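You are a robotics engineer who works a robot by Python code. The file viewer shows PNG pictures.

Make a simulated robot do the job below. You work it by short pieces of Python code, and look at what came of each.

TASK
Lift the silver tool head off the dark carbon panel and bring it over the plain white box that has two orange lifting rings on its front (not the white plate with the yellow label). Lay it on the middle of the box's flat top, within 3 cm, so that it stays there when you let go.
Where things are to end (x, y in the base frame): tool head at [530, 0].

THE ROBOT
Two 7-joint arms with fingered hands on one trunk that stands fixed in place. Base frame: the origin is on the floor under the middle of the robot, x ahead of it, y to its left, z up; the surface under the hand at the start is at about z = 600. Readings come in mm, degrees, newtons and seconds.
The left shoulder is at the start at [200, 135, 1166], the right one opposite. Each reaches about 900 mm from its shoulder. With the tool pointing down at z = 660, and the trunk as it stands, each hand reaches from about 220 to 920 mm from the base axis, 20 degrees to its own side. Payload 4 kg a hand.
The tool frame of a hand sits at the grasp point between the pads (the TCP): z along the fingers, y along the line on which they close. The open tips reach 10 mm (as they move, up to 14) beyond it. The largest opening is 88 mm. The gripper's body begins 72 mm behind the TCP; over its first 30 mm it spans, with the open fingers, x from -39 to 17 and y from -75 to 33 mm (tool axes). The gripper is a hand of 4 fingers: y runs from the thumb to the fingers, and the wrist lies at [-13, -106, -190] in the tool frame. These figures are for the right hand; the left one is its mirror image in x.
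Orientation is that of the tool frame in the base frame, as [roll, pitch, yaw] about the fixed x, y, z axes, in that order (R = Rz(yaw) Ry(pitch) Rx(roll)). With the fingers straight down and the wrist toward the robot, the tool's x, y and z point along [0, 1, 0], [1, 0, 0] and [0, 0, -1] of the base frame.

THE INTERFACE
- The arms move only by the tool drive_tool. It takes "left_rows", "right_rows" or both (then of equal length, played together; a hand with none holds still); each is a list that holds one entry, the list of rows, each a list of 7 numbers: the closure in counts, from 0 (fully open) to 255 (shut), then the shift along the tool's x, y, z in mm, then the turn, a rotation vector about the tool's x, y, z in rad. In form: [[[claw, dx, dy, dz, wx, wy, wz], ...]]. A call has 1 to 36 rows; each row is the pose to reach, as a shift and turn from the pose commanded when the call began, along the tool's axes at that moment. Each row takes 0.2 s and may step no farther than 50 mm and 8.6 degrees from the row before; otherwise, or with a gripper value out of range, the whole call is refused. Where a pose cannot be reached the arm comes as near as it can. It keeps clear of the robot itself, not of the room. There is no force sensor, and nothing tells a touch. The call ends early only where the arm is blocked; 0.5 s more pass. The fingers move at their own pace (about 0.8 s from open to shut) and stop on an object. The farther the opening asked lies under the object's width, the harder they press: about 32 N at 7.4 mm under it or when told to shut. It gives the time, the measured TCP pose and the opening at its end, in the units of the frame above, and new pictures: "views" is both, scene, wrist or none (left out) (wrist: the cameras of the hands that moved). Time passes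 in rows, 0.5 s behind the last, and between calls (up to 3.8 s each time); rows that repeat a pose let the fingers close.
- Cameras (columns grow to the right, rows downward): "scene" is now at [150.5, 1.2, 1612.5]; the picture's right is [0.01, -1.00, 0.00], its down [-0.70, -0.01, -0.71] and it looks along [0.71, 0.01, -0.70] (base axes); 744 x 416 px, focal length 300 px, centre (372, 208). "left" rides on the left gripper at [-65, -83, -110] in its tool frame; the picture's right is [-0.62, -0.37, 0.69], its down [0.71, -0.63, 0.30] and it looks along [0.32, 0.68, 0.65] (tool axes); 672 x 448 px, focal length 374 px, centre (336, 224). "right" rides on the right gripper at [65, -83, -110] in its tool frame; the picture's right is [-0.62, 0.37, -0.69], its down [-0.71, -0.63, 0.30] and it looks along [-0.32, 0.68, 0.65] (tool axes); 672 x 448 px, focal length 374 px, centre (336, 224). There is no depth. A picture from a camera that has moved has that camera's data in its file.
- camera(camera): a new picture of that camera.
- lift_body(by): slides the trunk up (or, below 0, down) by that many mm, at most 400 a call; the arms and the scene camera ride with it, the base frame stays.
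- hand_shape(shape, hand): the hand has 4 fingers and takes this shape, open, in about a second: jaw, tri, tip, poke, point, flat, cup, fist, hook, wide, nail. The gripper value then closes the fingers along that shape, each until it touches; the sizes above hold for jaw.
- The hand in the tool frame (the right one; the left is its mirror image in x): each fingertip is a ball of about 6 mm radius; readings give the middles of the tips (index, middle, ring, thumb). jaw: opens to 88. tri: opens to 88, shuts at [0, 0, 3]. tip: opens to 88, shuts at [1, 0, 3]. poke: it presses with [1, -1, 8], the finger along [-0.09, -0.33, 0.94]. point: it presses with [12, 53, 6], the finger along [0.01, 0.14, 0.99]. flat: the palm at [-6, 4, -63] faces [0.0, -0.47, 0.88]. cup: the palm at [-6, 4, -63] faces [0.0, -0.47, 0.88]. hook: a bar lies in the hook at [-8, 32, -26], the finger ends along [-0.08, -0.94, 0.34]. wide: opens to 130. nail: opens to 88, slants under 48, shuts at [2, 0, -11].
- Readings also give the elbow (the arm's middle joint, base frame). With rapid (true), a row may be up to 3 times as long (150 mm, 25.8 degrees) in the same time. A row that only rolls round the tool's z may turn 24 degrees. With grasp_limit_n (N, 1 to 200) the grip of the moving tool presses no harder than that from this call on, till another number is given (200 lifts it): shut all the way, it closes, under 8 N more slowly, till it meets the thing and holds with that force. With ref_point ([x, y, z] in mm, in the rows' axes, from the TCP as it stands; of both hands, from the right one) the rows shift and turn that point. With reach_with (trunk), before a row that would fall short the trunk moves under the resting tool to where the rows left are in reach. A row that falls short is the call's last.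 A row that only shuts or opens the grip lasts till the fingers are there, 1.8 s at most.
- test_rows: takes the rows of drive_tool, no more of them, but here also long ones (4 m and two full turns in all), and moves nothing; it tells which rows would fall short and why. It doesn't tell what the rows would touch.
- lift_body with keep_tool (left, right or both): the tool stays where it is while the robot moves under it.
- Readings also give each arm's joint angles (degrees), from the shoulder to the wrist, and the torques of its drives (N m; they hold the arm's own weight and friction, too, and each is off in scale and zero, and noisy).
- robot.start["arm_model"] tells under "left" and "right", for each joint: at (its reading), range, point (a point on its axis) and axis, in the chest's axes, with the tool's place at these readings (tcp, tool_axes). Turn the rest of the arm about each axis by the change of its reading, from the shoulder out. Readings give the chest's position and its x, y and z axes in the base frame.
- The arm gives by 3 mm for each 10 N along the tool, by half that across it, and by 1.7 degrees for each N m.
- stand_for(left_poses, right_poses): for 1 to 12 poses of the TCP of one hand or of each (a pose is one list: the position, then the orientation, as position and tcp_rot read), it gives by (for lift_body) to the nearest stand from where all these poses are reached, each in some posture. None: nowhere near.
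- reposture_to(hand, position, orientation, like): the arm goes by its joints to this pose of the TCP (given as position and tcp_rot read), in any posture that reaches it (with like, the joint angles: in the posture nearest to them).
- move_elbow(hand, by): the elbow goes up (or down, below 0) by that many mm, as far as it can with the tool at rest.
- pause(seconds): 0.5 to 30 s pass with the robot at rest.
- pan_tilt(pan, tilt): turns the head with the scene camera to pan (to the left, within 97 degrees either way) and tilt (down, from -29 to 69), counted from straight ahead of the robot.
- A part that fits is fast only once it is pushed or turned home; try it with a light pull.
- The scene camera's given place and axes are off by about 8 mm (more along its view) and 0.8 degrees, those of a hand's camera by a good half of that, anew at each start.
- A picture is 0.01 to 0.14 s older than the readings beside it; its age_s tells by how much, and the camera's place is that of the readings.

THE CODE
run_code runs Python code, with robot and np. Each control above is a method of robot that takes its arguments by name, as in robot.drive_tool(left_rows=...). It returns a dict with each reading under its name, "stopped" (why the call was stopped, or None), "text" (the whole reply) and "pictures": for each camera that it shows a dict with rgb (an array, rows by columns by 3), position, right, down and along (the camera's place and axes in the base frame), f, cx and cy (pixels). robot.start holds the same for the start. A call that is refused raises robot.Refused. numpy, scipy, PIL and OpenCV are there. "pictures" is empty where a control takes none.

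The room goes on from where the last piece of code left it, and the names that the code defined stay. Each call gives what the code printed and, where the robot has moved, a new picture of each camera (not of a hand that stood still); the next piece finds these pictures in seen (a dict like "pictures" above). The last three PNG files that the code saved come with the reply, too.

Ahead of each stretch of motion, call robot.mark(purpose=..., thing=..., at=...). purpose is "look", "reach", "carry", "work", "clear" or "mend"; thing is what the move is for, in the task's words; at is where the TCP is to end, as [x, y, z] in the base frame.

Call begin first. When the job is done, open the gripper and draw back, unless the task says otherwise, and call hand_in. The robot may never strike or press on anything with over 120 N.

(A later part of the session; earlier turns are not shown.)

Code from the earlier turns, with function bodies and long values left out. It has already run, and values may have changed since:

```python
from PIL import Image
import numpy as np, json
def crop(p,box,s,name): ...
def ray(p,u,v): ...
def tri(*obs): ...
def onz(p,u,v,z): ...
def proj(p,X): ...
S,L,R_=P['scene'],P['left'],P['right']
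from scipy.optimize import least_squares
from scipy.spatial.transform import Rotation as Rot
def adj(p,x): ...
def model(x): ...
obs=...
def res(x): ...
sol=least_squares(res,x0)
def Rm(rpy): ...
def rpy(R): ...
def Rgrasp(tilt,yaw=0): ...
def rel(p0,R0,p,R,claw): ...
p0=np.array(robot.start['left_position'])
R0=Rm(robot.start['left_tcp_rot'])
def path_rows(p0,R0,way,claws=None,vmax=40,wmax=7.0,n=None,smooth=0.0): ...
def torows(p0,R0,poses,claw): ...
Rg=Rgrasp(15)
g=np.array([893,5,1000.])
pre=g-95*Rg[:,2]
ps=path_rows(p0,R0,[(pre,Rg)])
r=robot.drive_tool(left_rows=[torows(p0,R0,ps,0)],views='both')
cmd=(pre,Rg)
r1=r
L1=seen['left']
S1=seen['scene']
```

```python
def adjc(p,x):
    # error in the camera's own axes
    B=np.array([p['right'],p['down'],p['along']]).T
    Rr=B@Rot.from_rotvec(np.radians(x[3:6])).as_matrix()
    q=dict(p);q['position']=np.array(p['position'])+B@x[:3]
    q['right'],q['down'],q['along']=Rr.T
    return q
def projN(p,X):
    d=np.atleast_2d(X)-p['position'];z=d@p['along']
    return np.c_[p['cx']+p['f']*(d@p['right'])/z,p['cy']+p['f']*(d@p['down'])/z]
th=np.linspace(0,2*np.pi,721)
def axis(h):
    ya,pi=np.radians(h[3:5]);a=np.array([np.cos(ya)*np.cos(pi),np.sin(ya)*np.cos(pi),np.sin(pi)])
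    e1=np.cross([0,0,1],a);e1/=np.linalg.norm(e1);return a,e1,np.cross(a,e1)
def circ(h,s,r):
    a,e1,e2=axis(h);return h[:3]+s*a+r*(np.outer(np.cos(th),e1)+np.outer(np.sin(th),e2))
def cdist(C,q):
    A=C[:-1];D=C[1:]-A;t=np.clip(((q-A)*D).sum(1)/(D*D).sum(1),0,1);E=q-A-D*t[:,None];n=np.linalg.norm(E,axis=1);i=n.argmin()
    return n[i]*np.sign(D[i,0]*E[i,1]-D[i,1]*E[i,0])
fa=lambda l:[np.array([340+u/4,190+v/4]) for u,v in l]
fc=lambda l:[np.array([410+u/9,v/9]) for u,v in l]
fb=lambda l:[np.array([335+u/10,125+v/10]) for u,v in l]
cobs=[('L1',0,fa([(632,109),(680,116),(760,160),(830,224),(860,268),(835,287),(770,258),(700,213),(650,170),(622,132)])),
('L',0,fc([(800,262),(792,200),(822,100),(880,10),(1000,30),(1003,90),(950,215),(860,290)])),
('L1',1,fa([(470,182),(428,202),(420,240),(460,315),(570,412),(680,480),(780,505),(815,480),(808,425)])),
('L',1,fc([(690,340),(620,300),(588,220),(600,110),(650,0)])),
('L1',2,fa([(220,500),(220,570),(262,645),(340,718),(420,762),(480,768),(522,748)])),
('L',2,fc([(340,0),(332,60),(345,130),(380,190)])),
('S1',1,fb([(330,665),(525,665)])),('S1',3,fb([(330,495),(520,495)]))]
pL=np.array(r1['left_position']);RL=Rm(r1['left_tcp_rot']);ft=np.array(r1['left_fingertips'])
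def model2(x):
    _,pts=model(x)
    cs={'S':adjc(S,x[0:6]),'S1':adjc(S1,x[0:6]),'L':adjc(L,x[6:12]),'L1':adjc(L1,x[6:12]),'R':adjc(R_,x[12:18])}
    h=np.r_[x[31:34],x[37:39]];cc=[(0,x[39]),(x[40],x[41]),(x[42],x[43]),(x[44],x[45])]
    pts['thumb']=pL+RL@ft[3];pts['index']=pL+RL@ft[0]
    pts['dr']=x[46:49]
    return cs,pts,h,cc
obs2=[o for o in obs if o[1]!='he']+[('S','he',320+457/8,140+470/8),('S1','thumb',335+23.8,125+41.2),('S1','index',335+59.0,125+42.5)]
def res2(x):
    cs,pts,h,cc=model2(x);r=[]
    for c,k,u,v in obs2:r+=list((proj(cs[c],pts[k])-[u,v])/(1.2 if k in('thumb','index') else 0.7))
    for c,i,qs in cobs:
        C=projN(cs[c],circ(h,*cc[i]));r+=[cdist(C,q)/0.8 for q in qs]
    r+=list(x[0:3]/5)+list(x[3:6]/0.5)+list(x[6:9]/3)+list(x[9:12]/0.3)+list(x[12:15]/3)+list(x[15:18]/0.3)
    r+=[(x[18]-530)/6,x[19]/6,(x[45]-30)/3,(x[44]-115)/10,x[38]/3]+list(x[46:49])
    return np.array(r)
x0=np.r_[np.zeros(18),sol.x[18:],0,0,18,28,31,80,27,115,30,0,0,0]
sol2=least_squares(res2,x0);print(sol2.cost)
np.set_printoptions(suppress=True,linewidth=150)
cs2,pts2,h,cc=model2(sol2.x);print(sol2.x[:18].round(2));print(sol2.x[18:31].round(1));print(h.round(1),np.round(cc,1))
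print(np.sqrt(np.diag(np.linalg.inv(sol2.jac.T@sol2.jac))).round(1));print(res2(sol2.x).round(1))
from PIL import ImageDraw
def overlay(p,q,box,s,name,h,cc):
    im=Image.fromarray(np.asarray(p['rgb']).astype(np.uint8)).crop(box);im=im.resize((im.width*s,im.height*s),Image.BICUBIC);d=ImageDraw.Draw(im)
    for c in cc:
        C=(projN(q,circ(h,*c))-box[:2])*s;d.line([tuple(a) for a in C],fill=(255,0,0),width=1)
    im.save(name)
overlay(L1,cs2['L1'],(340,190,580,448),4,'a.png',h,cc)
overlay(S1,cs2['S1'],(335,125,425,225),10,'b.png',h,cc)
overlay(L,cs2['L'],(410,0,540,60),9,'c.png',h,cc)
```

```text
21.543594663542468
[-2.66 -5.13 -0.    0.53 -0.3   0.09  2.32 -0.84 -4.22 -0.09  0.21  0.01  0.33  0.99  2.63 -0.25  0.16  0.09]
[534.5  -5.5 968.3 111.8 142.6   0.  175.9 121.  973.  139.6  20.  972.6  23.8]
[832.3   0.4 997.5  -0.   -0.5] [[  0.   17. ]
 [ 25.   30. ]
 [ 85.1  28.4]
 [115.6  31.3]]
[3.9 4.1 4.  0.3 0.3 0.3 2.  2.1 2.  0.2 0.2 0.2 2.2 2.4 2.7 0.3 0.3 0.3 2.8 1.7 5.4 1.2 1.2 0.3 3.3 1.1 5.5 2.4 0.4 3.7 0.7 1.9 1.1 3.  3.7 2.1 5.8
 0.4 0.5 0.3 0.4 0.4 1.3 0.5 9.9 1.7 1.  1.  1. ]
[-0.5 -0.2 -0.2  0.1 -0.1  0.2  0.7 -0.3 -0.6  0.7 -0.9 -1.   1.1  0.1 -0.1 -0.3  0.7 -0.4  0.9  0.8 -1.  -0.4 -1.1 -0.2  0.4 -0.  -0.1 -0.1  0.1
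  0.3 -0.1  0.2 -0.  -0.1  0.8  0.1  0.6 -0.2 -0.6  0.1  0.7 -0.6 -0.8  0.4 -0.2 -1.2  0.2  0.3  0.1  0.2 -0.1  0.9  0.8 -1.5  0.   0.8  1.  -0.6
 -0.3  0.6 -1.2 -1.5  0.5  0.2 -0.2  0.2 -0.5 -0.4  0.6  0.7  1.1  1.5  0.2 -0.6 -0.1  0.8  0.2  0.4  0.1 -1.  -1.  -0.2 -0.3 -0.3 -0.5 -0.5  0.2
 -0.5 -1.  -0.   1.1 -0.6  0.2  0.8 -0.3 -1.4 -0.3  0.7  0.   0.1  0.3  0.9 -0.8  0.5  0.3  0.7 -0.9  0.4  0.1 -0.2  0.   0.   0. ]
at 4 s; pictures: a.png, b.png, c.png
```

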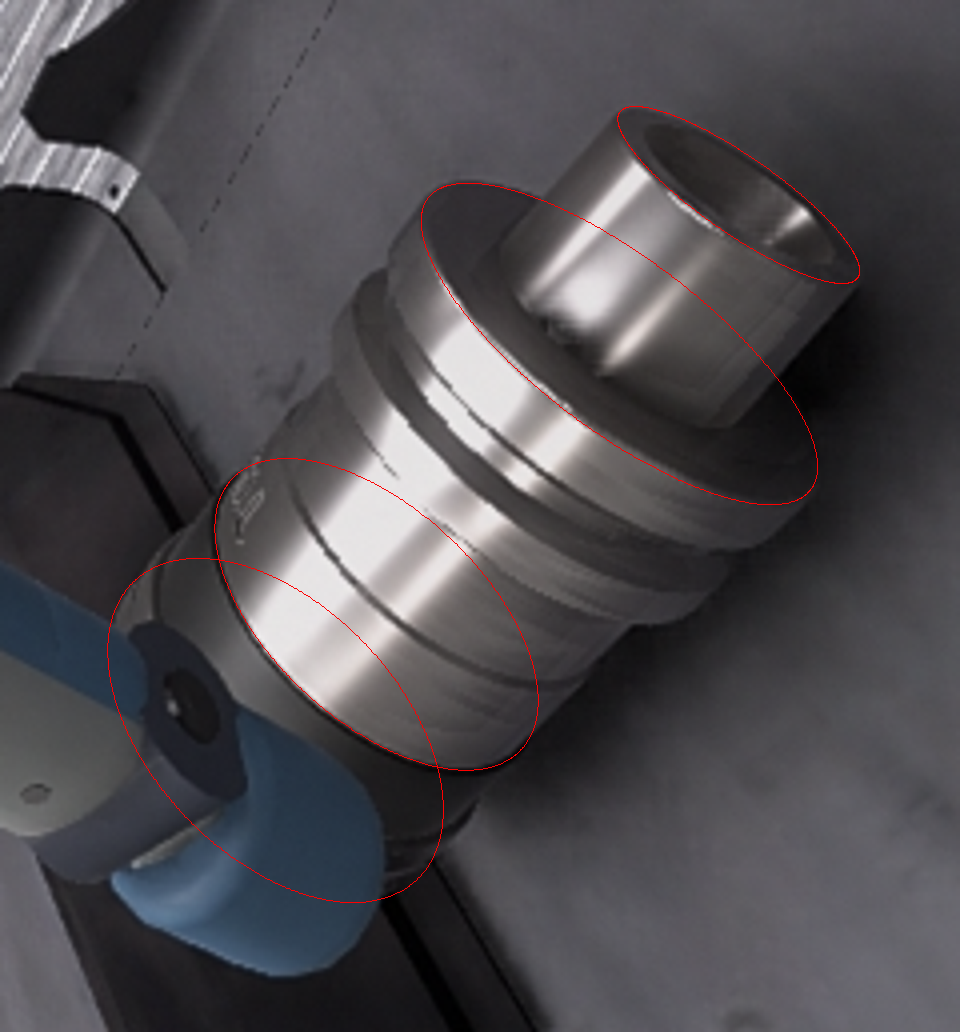

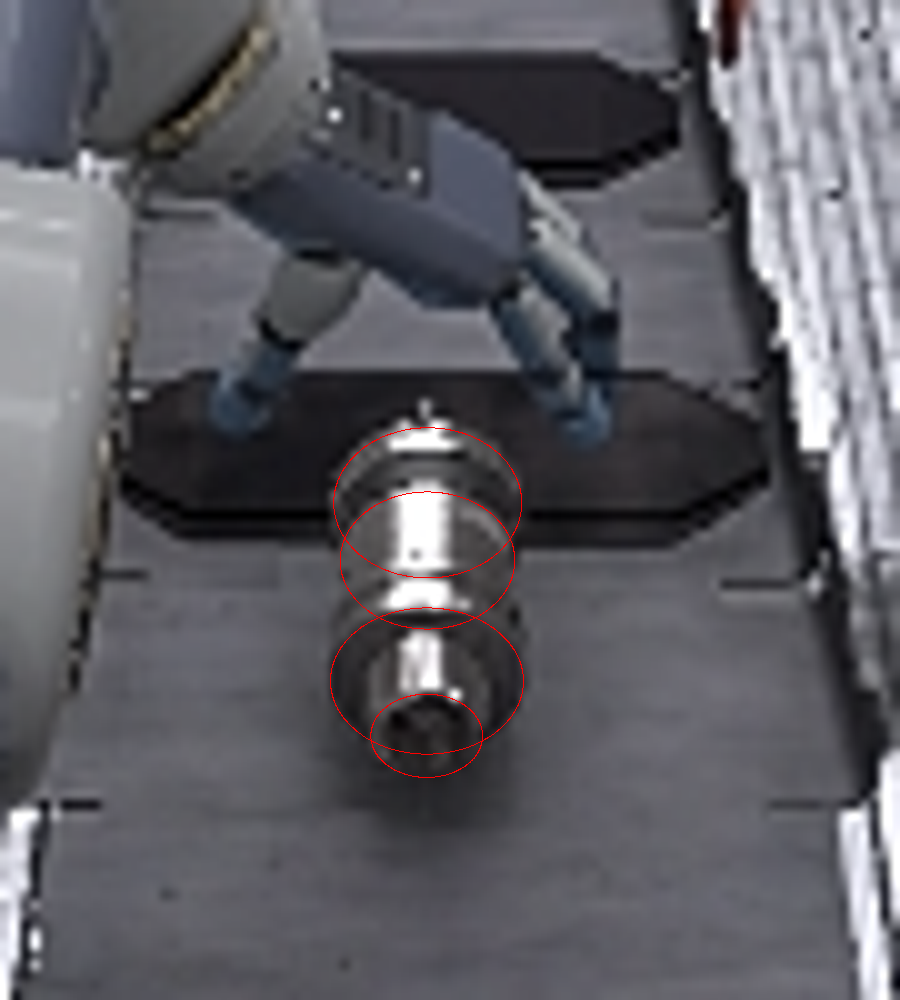

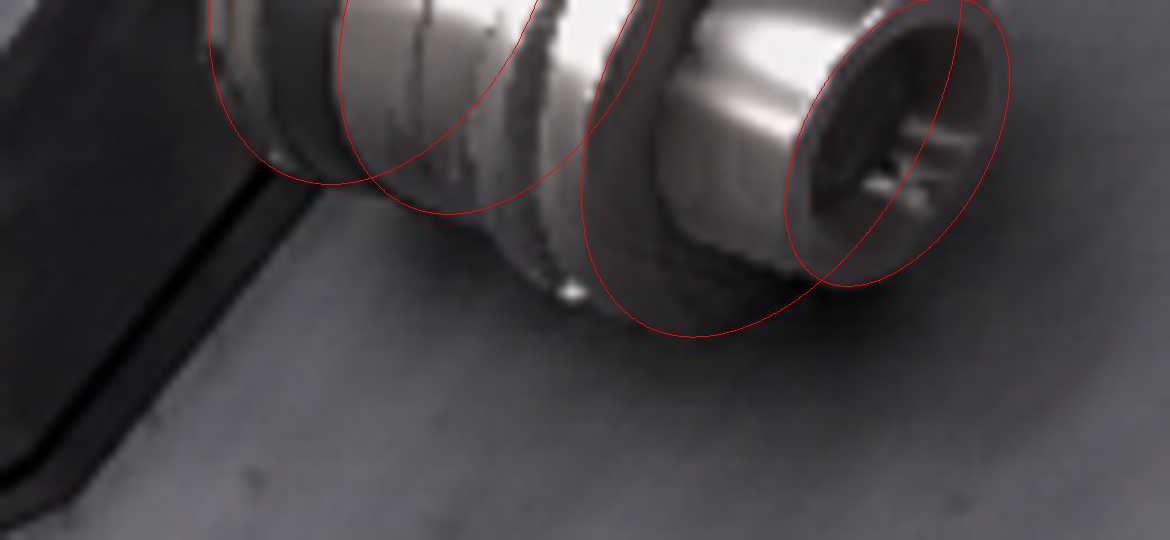

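```python
g=np.array([899,0.5,993.5])
robot.mark(purpose='reach',thing='silver tool head',at=[float(a) for a in g])
ps=path_rows(cmd[0],cmd[1],[(g-50*Rg[:,2],Rg),(g,Rg)],vmax=25,smooth=0.7)
rows=torows(*cmd,ps,0)+torows(*cmd,[(g,Rg)],255)
print(np.round(rows,1));print(robot.test_rows(left_rows=[rows])['text'])
r=robot.drive_tool(left_rows=[rows],views='both');print(r['text']);cmd=(g,Rg);r2=r
```

```text
[[  0.    0.4   0.4   4.6   0.    0.    0. ]
 [  0.    1.4   1.6  18.2   0.    0.    0. ]
 [  0.    3.1   3.4  39.9   0.    0.    0. ]
 [  0.    4.    4.4  62.7   0.    0.    0. ]
 [  0.    4.1   4.5  84.5   0.    0.    0. ]
 [  0.    4.1   4.5  98.2   0.    0.    0. ]
 [  0.    4.1   4.5 102.8   0.    0.    0. ]
 [255.    4.1   4.5 102.8   0.    0.    0. ]]
every row is in reach
left fingertips at the last pose, as now bent (base frame): [[895.0, -49.0, 993.0], [908.0, -50.0, 995.0], [921.0, -50.0, 1002.0], [899.0, 50.0, 995.0]]
time: 8.0
left_position: [899.7, 1.0, 996.3]
left_tcp_rot: [180.0, -15.2, -0.2]
left_gripper_width: 42.8
left_shape: jaw
left_fingertips: [[-3.9, 32.5, 3.3], [10.4, 31.4, 2.8], [22.9, 31.6, 0.2], [-0.5, -30.5, 3.5]]
left_joint angles: [-6.3, 68.9, -11.4, 42.0, 54.1, 63.8, -114.7]
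left_joint torques: [-0.33, -22.38, -0.41, -6.4, 0.55, 0.0, 0.1]
left_elbow: [547.9, 103.0, 1260.4]
right_position: [465.1, -215.0, 1177.8]
right_tcp_rot: [-179.9, 0.1, 90.0]
right_gripper_width: 87.6
right_shape: jaw
right_fingertips: [[5.4, 48.5, 2.0], [-8.7, 49.9, 3.0], [-22.9, 49.6, 0.4], [-0.2, -50.2, 0.9]]
right_joint angles: [-2.8, -25.7, -23.8, 146.0, 7.5, 23.2, -28.0]
right_joint torques: [0.05, 0.66, 0.47, -5.77, 0.15, -0.42, 0.0]
right_elbow: [76.0, -154.6, 1503.7]
left joints allow a turn about the tool's z of: [10.0, -60.0]
trunk travel left (down, up): [-621.0, 149.0]
chest position: [202.0, -0.5, 1163.4]
chest axes: [[1.0, 0.0, -0.0014], [0.0, 1.0, 0.0001], [0.0014, -0.0001, 1.0]]
head pan, tilt: [0.8, 44.6]
at 8 s; pictures: scene, left
```

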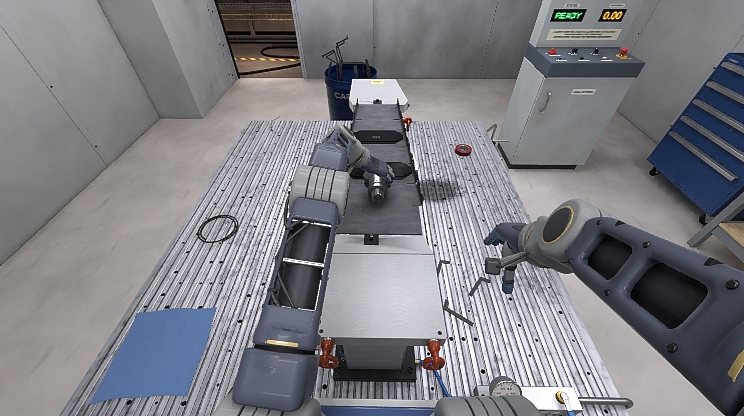

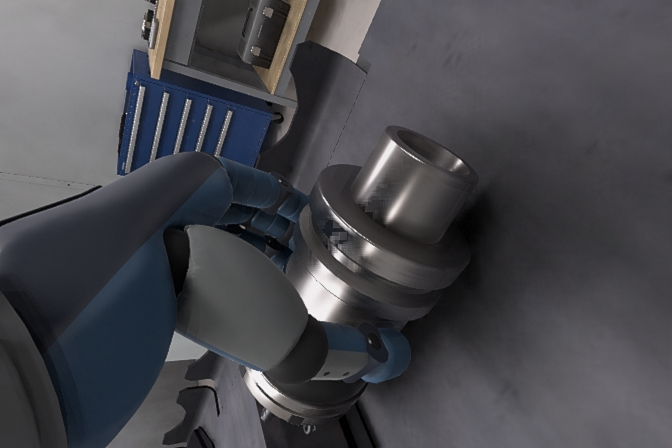

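```python
L2=seen['left'];S2=seen['scene']
overlay(L2,adjc(L2,sol2.x[6:12]),(230,100,500,448),3,'a.png',h,cc)
crop(L2,(230,100,500,448),3,'b.png')
crop(S2,(335,125,425,225),10,'c.png')
```

```text
at 8 s; pictures: a.png, b.png, c.png
```

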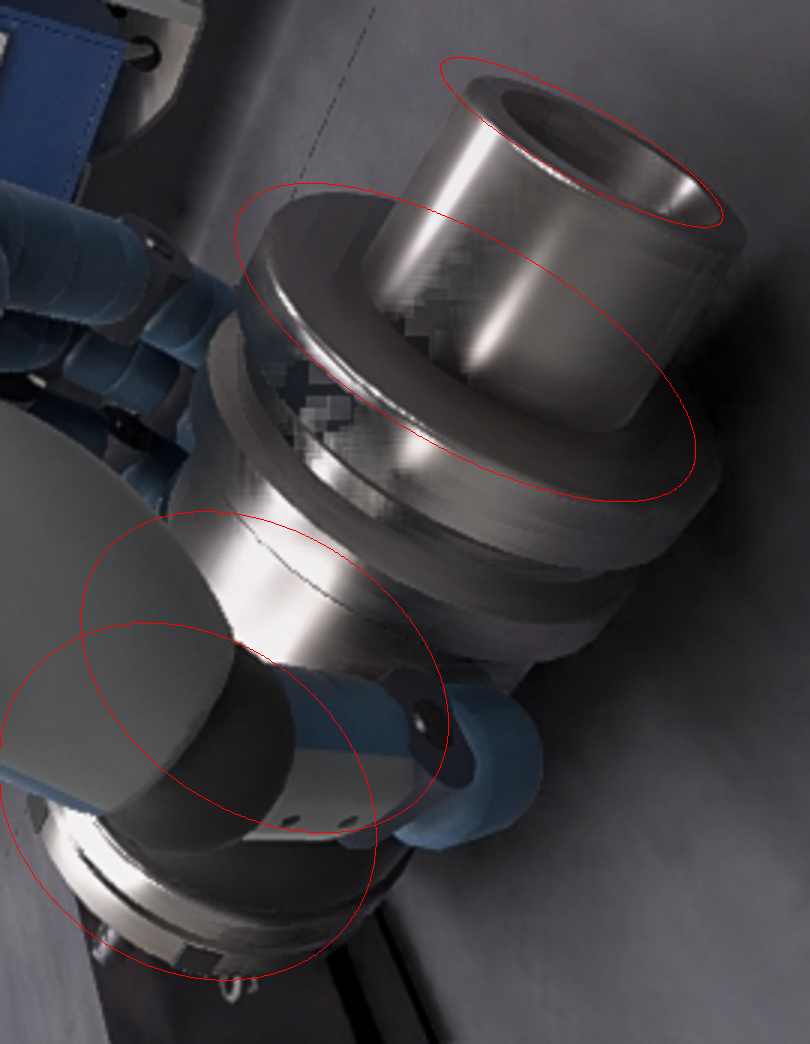

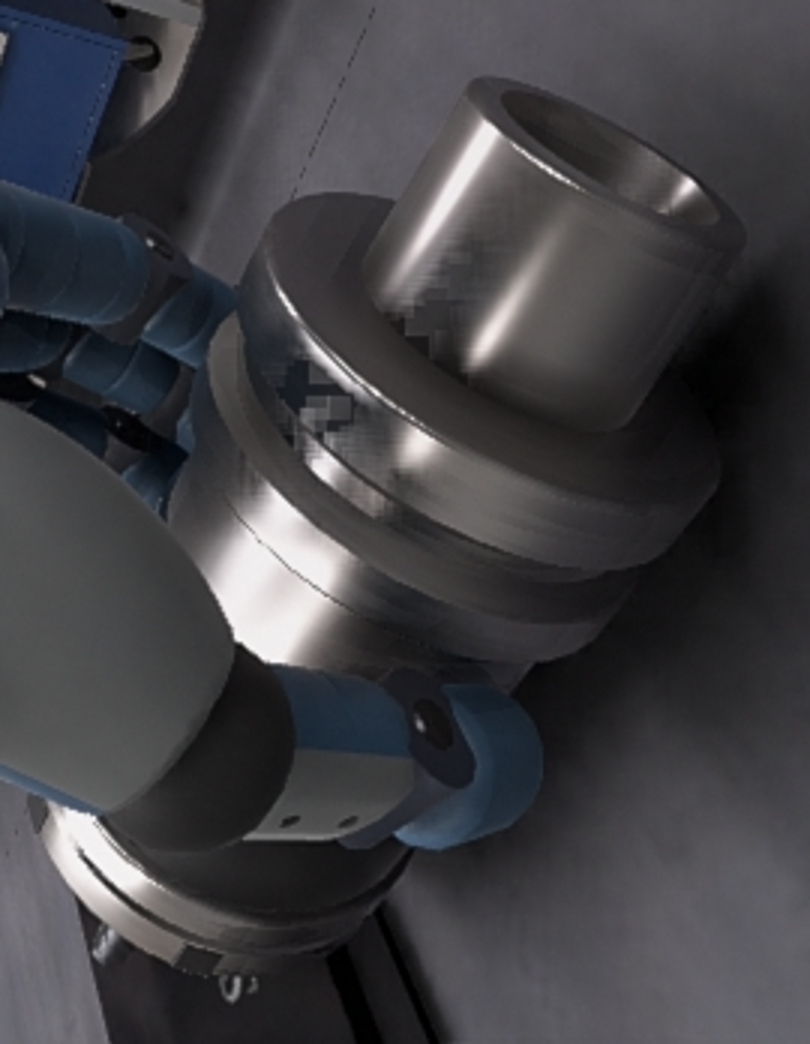

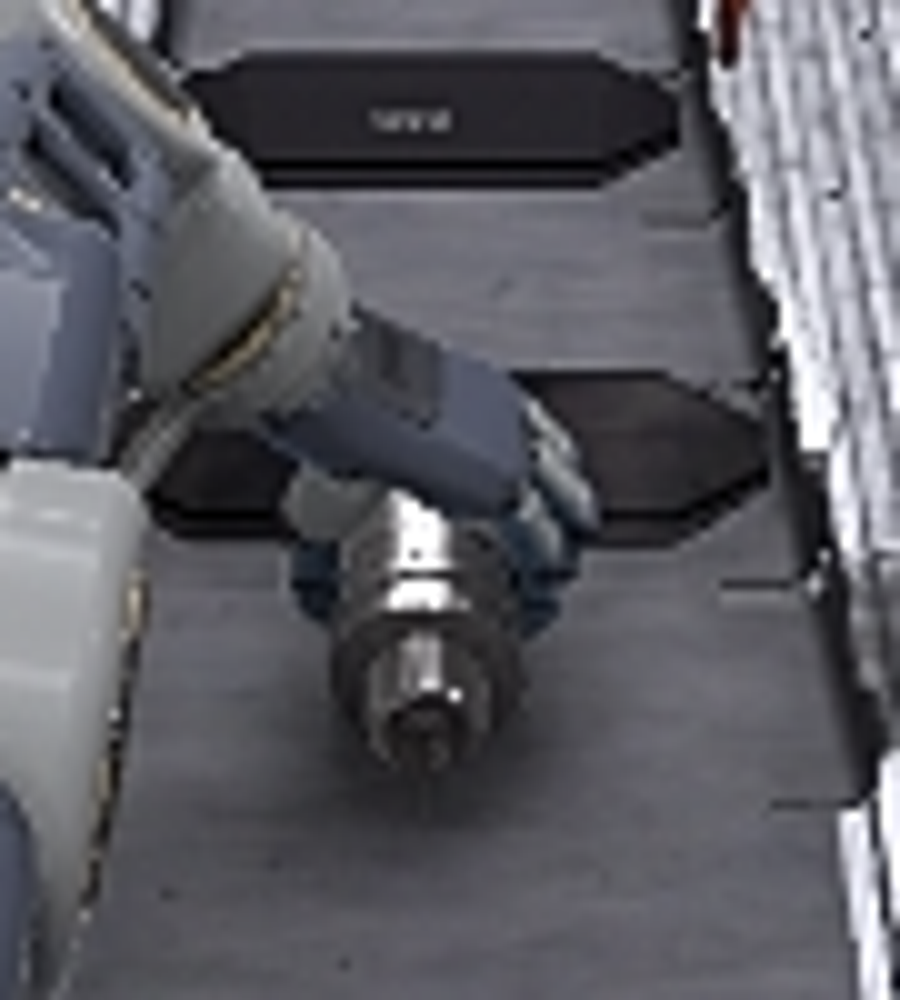

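```python
up=g+np.array([-12,0,55])
robot.mark(purpose='carry',thing='silver tool head',at=[float(a) for a in up])
ps=path_rows(cmd[0],cmd[1],[(g+[0,0,25],Rg),(up,Rg)],vmax=20,smooth=0.7)
rows=torows(*cmd,ps,255);print(np.round(rows,1))
r=robot.drive_tool(left_rows=[rows],views='both');print(r['text']);cmd=(up,Rg);r3=r
```

```text
[[255.    0.8   0.   -3.2   0.    0.    0. ]
 [255.    3.3   0.  -12.7   0.    0.    0. ]
 [255.    5.2   0.  -27.8   0.    0.    0. ]
 [255.    4.2   0.  -43.2   0.    0.    0. ]
 [255.    3.    0.  -53.    0.    0.    0. ]
 [255.    2.6   0.  -56.2   0.    0.    0. ]]
time: 9.7
left_position: [887.3, -0.5, 1051.3]
left_tcp_rot: [179.9, -15.0, 0.1]
left_gripper_width: 9.4
left_shape: jaw
left_fingertips: [[-5.4, 13.1, 3.2], [8.6, 12.3, 2.9], [22.4, 16.0, -0.3], [-0.5, -6.8, 2.3]]
left_joint angles: [-6.8, 61.6, -11.2, 47.4, 52.8, 65.1, -113.3]
left_joint torques: [-0.07, -21.4, -0.32, -6.19, 0.45, 0.13, -0.04]
left_elbow: [534.8, 104.4, 1302.8]
right_position: [465.2, -215.0, 1177.6]
right_tcp_rot: [-179.9, 0.1, 90.0]
right_gripper_width: 87.6
right_shape: jaw
right_fingertips: [[5.4, 48.5, 2.0], [-8.7, 49.9, 3.0], [-22.9, 49.6, 0.4], [-0.2, -50.2, 0.9]]
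right_joint angles: [-2.8, -25.6, -23.8, 146.0, 7.5, 23.2, -28.0]
right_joint torques: [0.05, 0.17, 0.36, -5.81, 0.16, -0.4, 0.01]
right_elbow: [76.0, -154.6, 1503.7]
left joints allow a turn about the tool's z of: [10.0, -180.0]
trunk travel left (down, up): [-621.0, 149.0]
chest position: [202.0, -0.5, 1163.4]
chest axes: [[1.0, 0.0, -0.0014], [0.0, 1.0, 0.0001], [0.0014, -0.0001, 1.0]]
head pan, tilt: [0.8, 44.6]
at 10 s; pictures: scene, left
```

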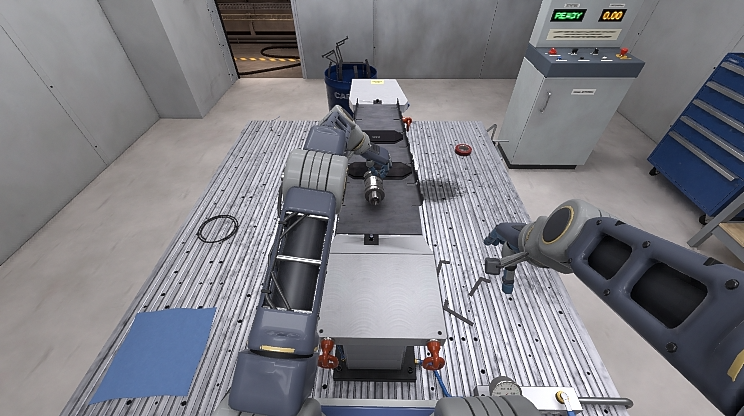

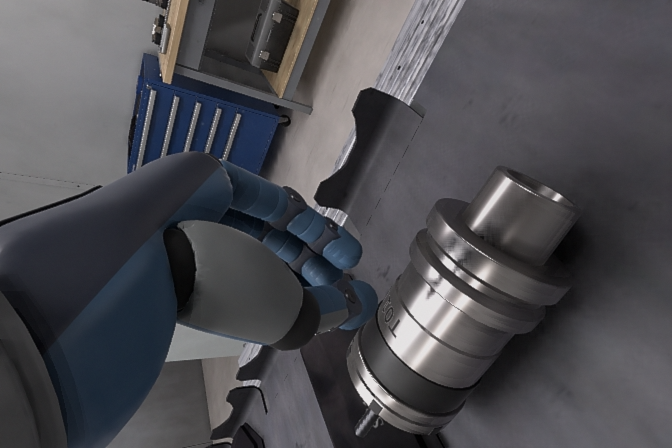

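```python
L3=seen['left'];S3=seen['scene']
a=robot.camera(camera='left');L3b=a['pictures']['left'];print(a['text'][:200])
b=robot.camera(camera='scene');S3b=b['pictures']['scene']
crop(L3,(320,150,600,448),3,'a.png');crop(L3b,(320,150,600,448),3,'b.png');crop(S3b,(335,135,425,235),10,'c.png')
```

```text
taken
at 10 s; pictures: a.png, b.png, c.png
```

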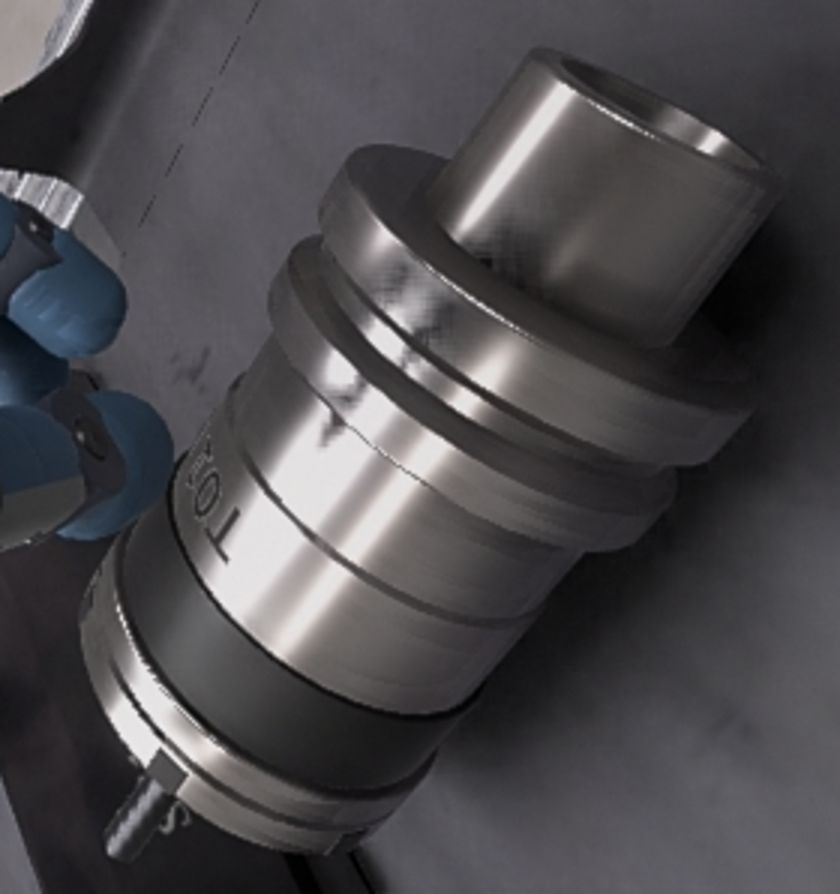

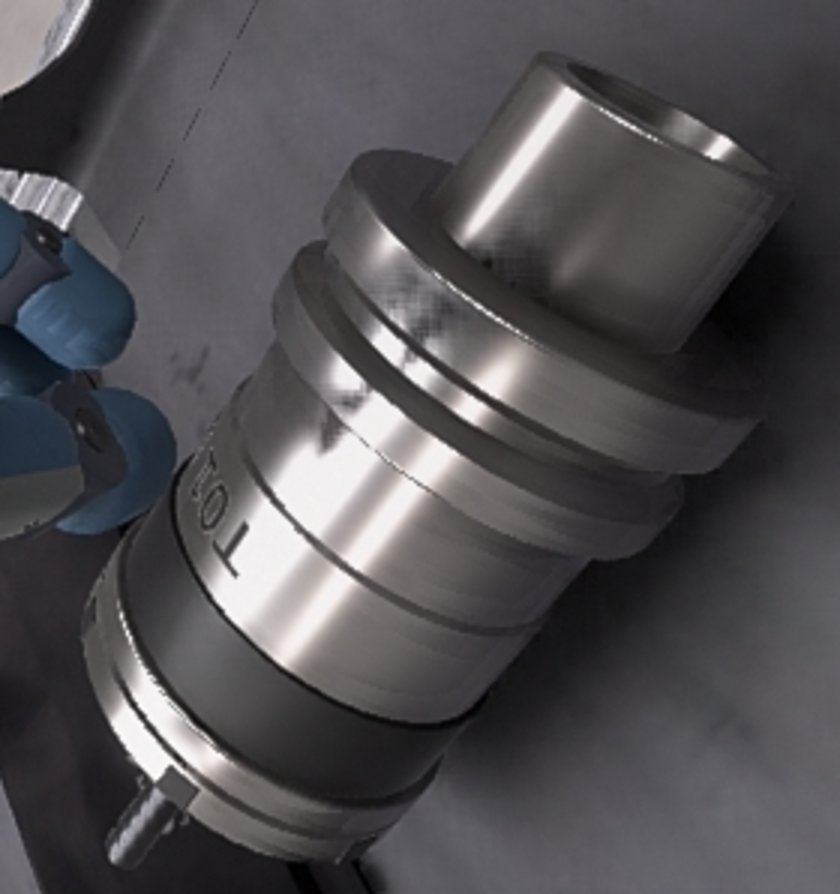

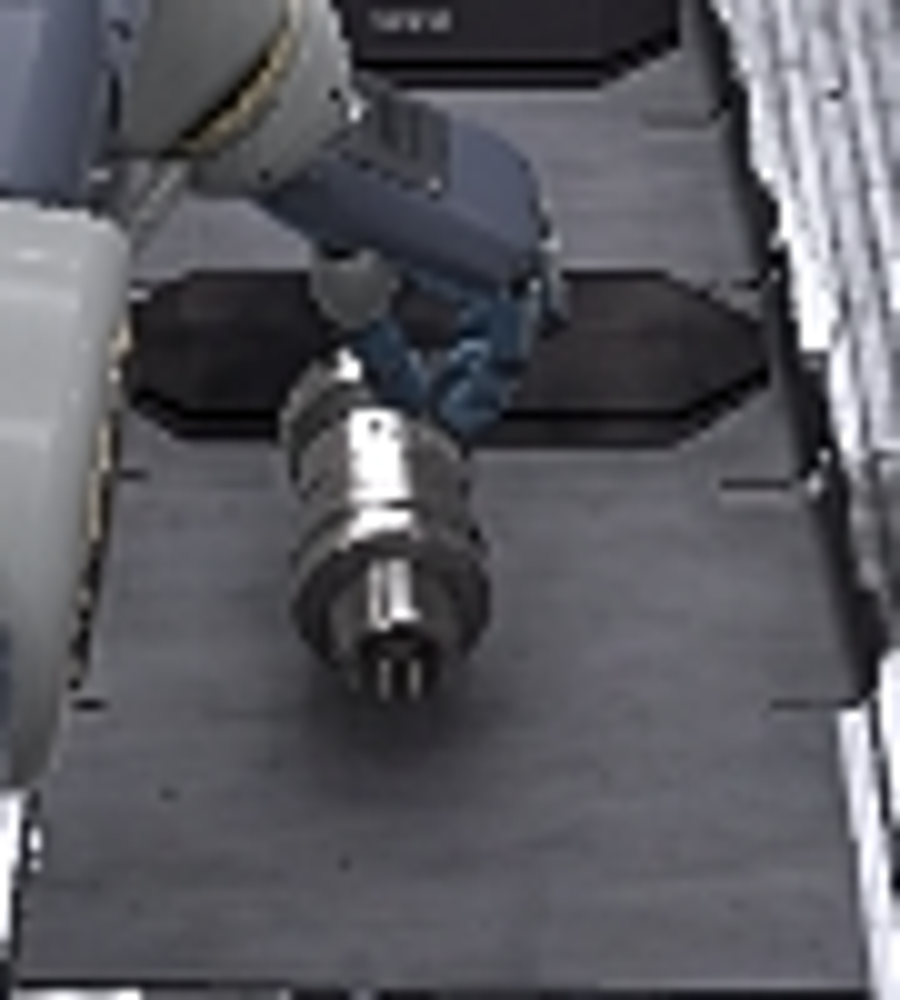

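```python
a=robot.camera(camera='left');L3c=a['pictures']['left'];print({k:v for k,v in a.items() if k!='pictures'})
b=robot.camera(camera='scene');S3c=b['pictures']['scene']
a=robot.camera(camera='left');L3d=a['pictures']['left']
crop(L3c,(320,150,672,448),3,'a.png');crop(L3d,(320,150,672,448),3,'b.png');crop(S3c,(335,135,425,235),10,'c.png')
```

```text
{'stopped': None, 'text': 'taken', 'taken': ''}
at 10 s; pictures: a.png, b.png, c.png
```

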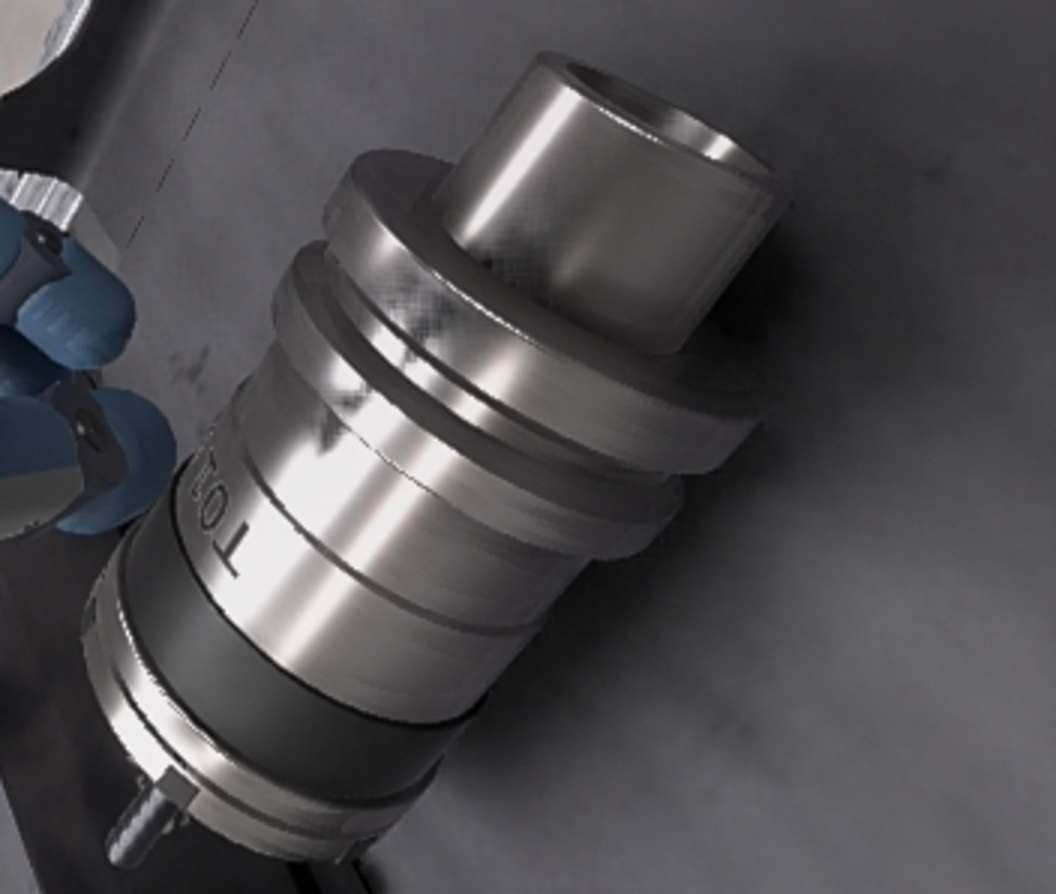

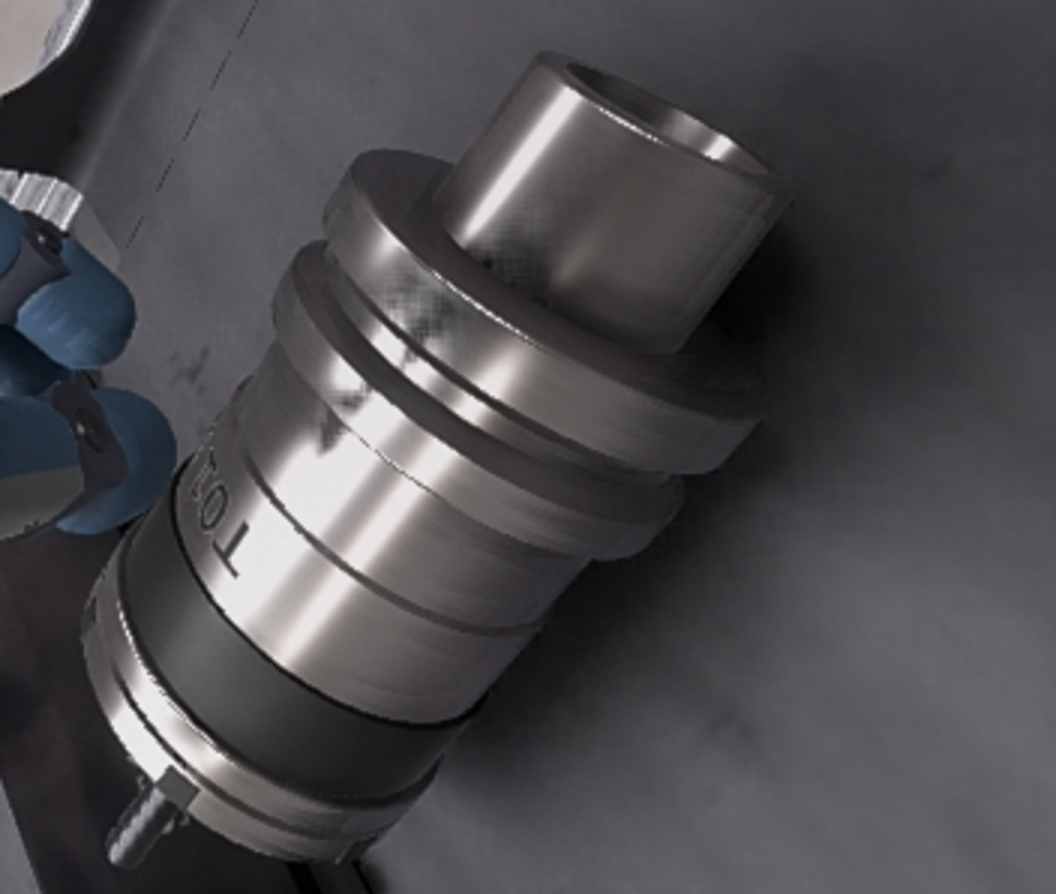

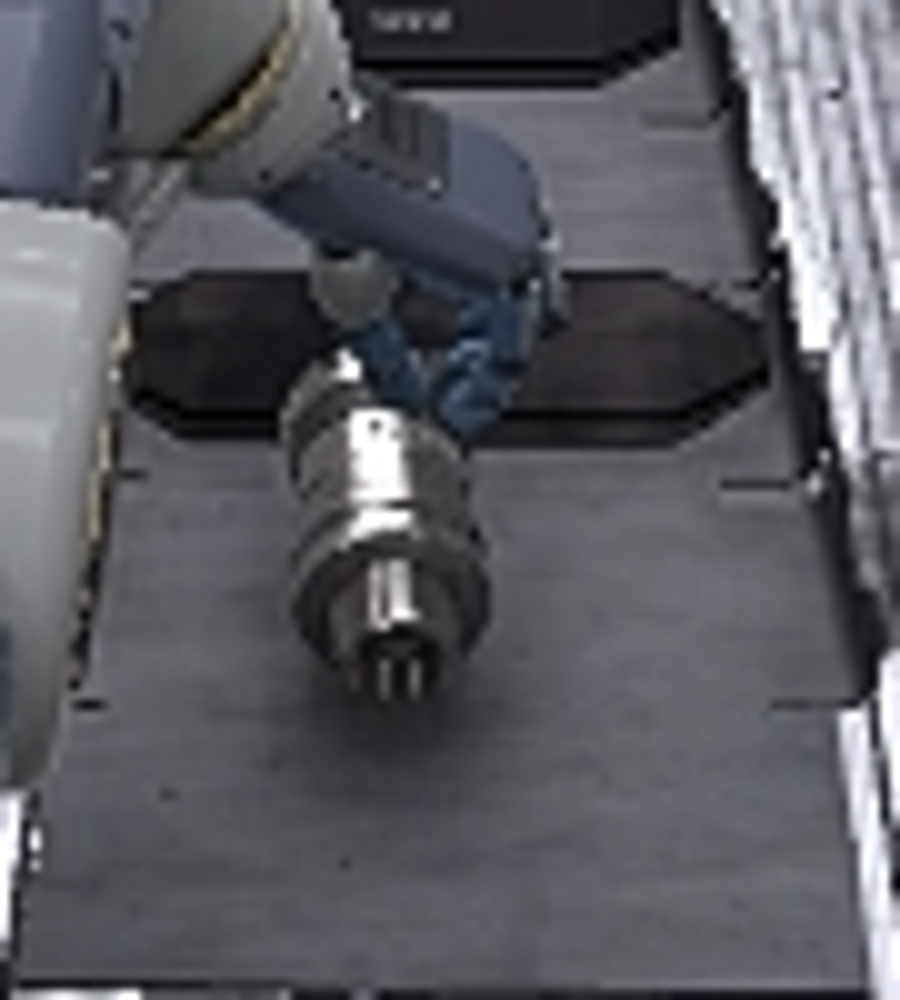

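```python
f2=lambda l:[np.array([230+u/3,100+v/3]) for u,v in l]
f3=lambda l:[np.array([320+u/3,150+v/3]) for u,v in l]
f3s=lambda l:[np.array([335+u/10,135+v/10]) for u,v in l]
cobsA=[o for o in cobs if o[1]!=3]+[('L2',0,f2([(485,77),(540,90),(620,130),(700,185),(745,235),(580,187),(520,148),(470,100)])),
('L2',1,f2([(330,192),(285,205),(267,250),(300,322),(370,388),(720,470),(705,410)])),
('L2',3,f2([(110,825),(170,875),(250,907),(330,910),(385,890)]))]
cobsB=[('L3',0,f3([(545,52),(600,62),(690,108),(760,158),(793,192),(700,162),(620,112),(560,75)])),
('L3',1,f3([(385,149),(355,160),(360,195),(440,275),(530,337),(640,395),(730,420),(765,410)])),
('L3',2,f3([(178,480),(177,530),(215,610),(280,672),(360,712),(430,724),(487,700)])),
('L3',3,f3([(128,540),(122,600),(150,665),(220,740),(310,790),(390,797),(435,770)])),
('L3',4,f3([(85,650),(110,730),(200,825),(290,862)])),
('S3',1,f3s([(293,600),(490,595)]))]
def model3(x):
    cs,pts,h,cc=model2(x)
    cs['L2']=adjc(L2,x[6:12]);cs['L3']=adjc(L3c,x[6:12]);cs['S3']=adjc(S3c,x[0:6])
    cc=cc+[(x[49],x[50])];hB=x[51:56]
    pts['spot']=x[46:49];pts['heB']=hB[:3]
    return cs,pts,h,cc,hB
obs3=obs2+[('L1','spot',410,284.5),('L3','spot',320+188/3,150+368/3),('S3','heB',335+39.9,135+66.8)]
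def res3(x):
    cs,pts,h,cc,hB=model3(x);r=[]
    for c,k,u,v in obs3:r+=list((proj(cs[c],pts[k])-[u,v])/(1.2 if k in('thumb','index','spot') else 0.7))
    for hh,co in((h,cobsA),(hB,cobsB)):
        for c,i,qs in co:
            C=projN(cs[c],circ(hh,*cc[i]));r+=[cdist(C,q)/1.0 for q in qs]
    r+=list(x[0:3]/5)+list(x[3:6]/0.5)+list(x[6:9]/3)+list(x[9:12]/0.3)+list(x[12:15]/3)+list(x[15:18]/0.3)
    r+=[(x[18]-530)/6,x[19]/6,x[38]/3,(hB[2]-h[2])/1.0,(hB[4]-h[4])/1.0,(x[50]-30)/2]
    return np.array(r)
x0=np.r_[sol2.x[:44],105,28,900,-60,967,120,30,822,10,997,5,0]
sol3=least_squares(res3,x0,loss='soft_l1');print(sol3.cost)
cs3,pts3,hA,cc,hB=model3(sol3.x);print(sol3.x[:18].round(2));print(sol3.x[18:31].round(1));print(hA.round(1),hB.round(1),np.round(cc,1),pts3['spot'])
print(np.sqrt(np.diag(np.linalg.inv(sol3.jac.T@sol3.jac))).round(1));print(res3(sol3.x).round(1))
overlay(L2,cs3['L2'],(230,100,500,448),3,'a.png',hA,cc)
overlay(L3c,cs3['L3'],(320,150,672,448),3,'b.png',hB,cc)
overlay(S3c,cs3['S3'],(335,135,425,235),10,'c.png',hB,cc)
p=np.array(r2['left_position']);Rr=Rm(r2['left_tcp_rot']);a,e1,e2=axis(hA)
for t in r2['left_fingertips']:
    w=p+Rr@t-hA[:3];print('tip s,side,up',np.round([w@a,w@e1,w@e2],1))
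```

```text
30.806182002928452
[-2.71 -4.23 -3.1   0.5  -0.26  0.07 -0.24  0.96 -5.5  -0.23  0.49 -0.1   0.11  1.99  2.73 -0.46  0.12  0.04]
[533.8  -6.  964.9 112.4 143.8   0.1 177.5 122.2 969.  140.5  20.3 969.3  23.7]
[836.2  -1.2 991.9   0.   -0.8] [821.3   7.4 993.    4.2  -0.5] [[  0.   17.7]
 [ 25.4  31.3]
 [ 88.6  29.4]
 [105.2  31.1]
 [122.6  30.3]] [939.35264259 -63.42446996 958.47179184]
[ 4.7  6.1  4.8  0.4  0.3  0.3  2.1  1.7  2.6  0.2  0.2  0.2  2.3  3.3  4.1  0.5  0.3  0.3  3.3  2.1  6.6  1.4  1.4  0.4  4.1  1.3  6.9  3.   0.4
  4.7  0.9  1.4  1.5  3.   3.9  2.3  6.3  0.4  0.4  0.3  0.3  0.3  0.8  0.4  1.   0.4  9.4  9.5 12.5  1.8  1.1  1.4  1.5  3.   0.4  0.4]
[-0.8  0.  -0.3  0.2 -0.2  0.3  0.7 -0.4 -0.4  0.3 -1.  -0.9  0.7  0.2 -0.2 -0.2  0.5 -0.4  1.   0.8 -1.1 -0.3 -1.1 -0.1  0.3 -0.  -0.1 -0.1  0.1
  0.2 -0.1  0.3 -0.  -0.1  1.2  0.2  0.5 -0.5 -0.8 -0.2 -0.2  0.5  0.2 -0.4  0.3 -0.2  0.1 -0.8 -0.9  0.1 -0.2 -0.5  0.6  0.5  0.3  0.2 -0.3  0.4
  0.4 -1.2  0.9  1.5  1.3 -0.3  0.4  0.3 -1.6 -2.  -0.3 -0.5 -0.3  1.   0.6  0.2  0.7  0.6  0.8  1.2 -0.1 -0.5  0.1  0.8  0.3  0.4 -0.1  0.  -0.
  0.4  0.1 -0.2  0.2  0.1  0.2  0.9  1.1 -0.5  0.5  0.1 -0.5 -0.3 -0.2  0.2 -0.3  0.7 -0.6 -0.5 -0.7  0.1  0.8  0.1 -1.5  0.8 -1.5 -1.2  0.6 -0.3
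 -1.1  0.8 -0.1  0.4 -0.2 -0.9  0.1  0.5  0.3  0.4 -0.1  0.7  0.2 -1.4 -1.3  0.2  0.6 -1.1  0.2 -0.9 -0.9  0.   0.7  1.1  0.1  0.1 -0.   0.2 -0.3
 -0.4  0.5 -0.5 -0.8 -0.6  1.  -0.5  0.1 -0.1  0.3 -1.8 -0.8  1.6 -0.3  0.   0.7  0.9 -1.5  0.4  0.1  0.6 -1.  -0.3  1.2  0.3  0.2]
tip s,side,up [ 60.4 -30.3   1. ]
tip s,side,up [ 74.1 -29.3   5.4]
tip s,side,up [ 85.4 -29.5  11.4]
tip s,side,up [64.  32.7  1.8]
at 10 s; pictures: a.png, b.png, c.png
```

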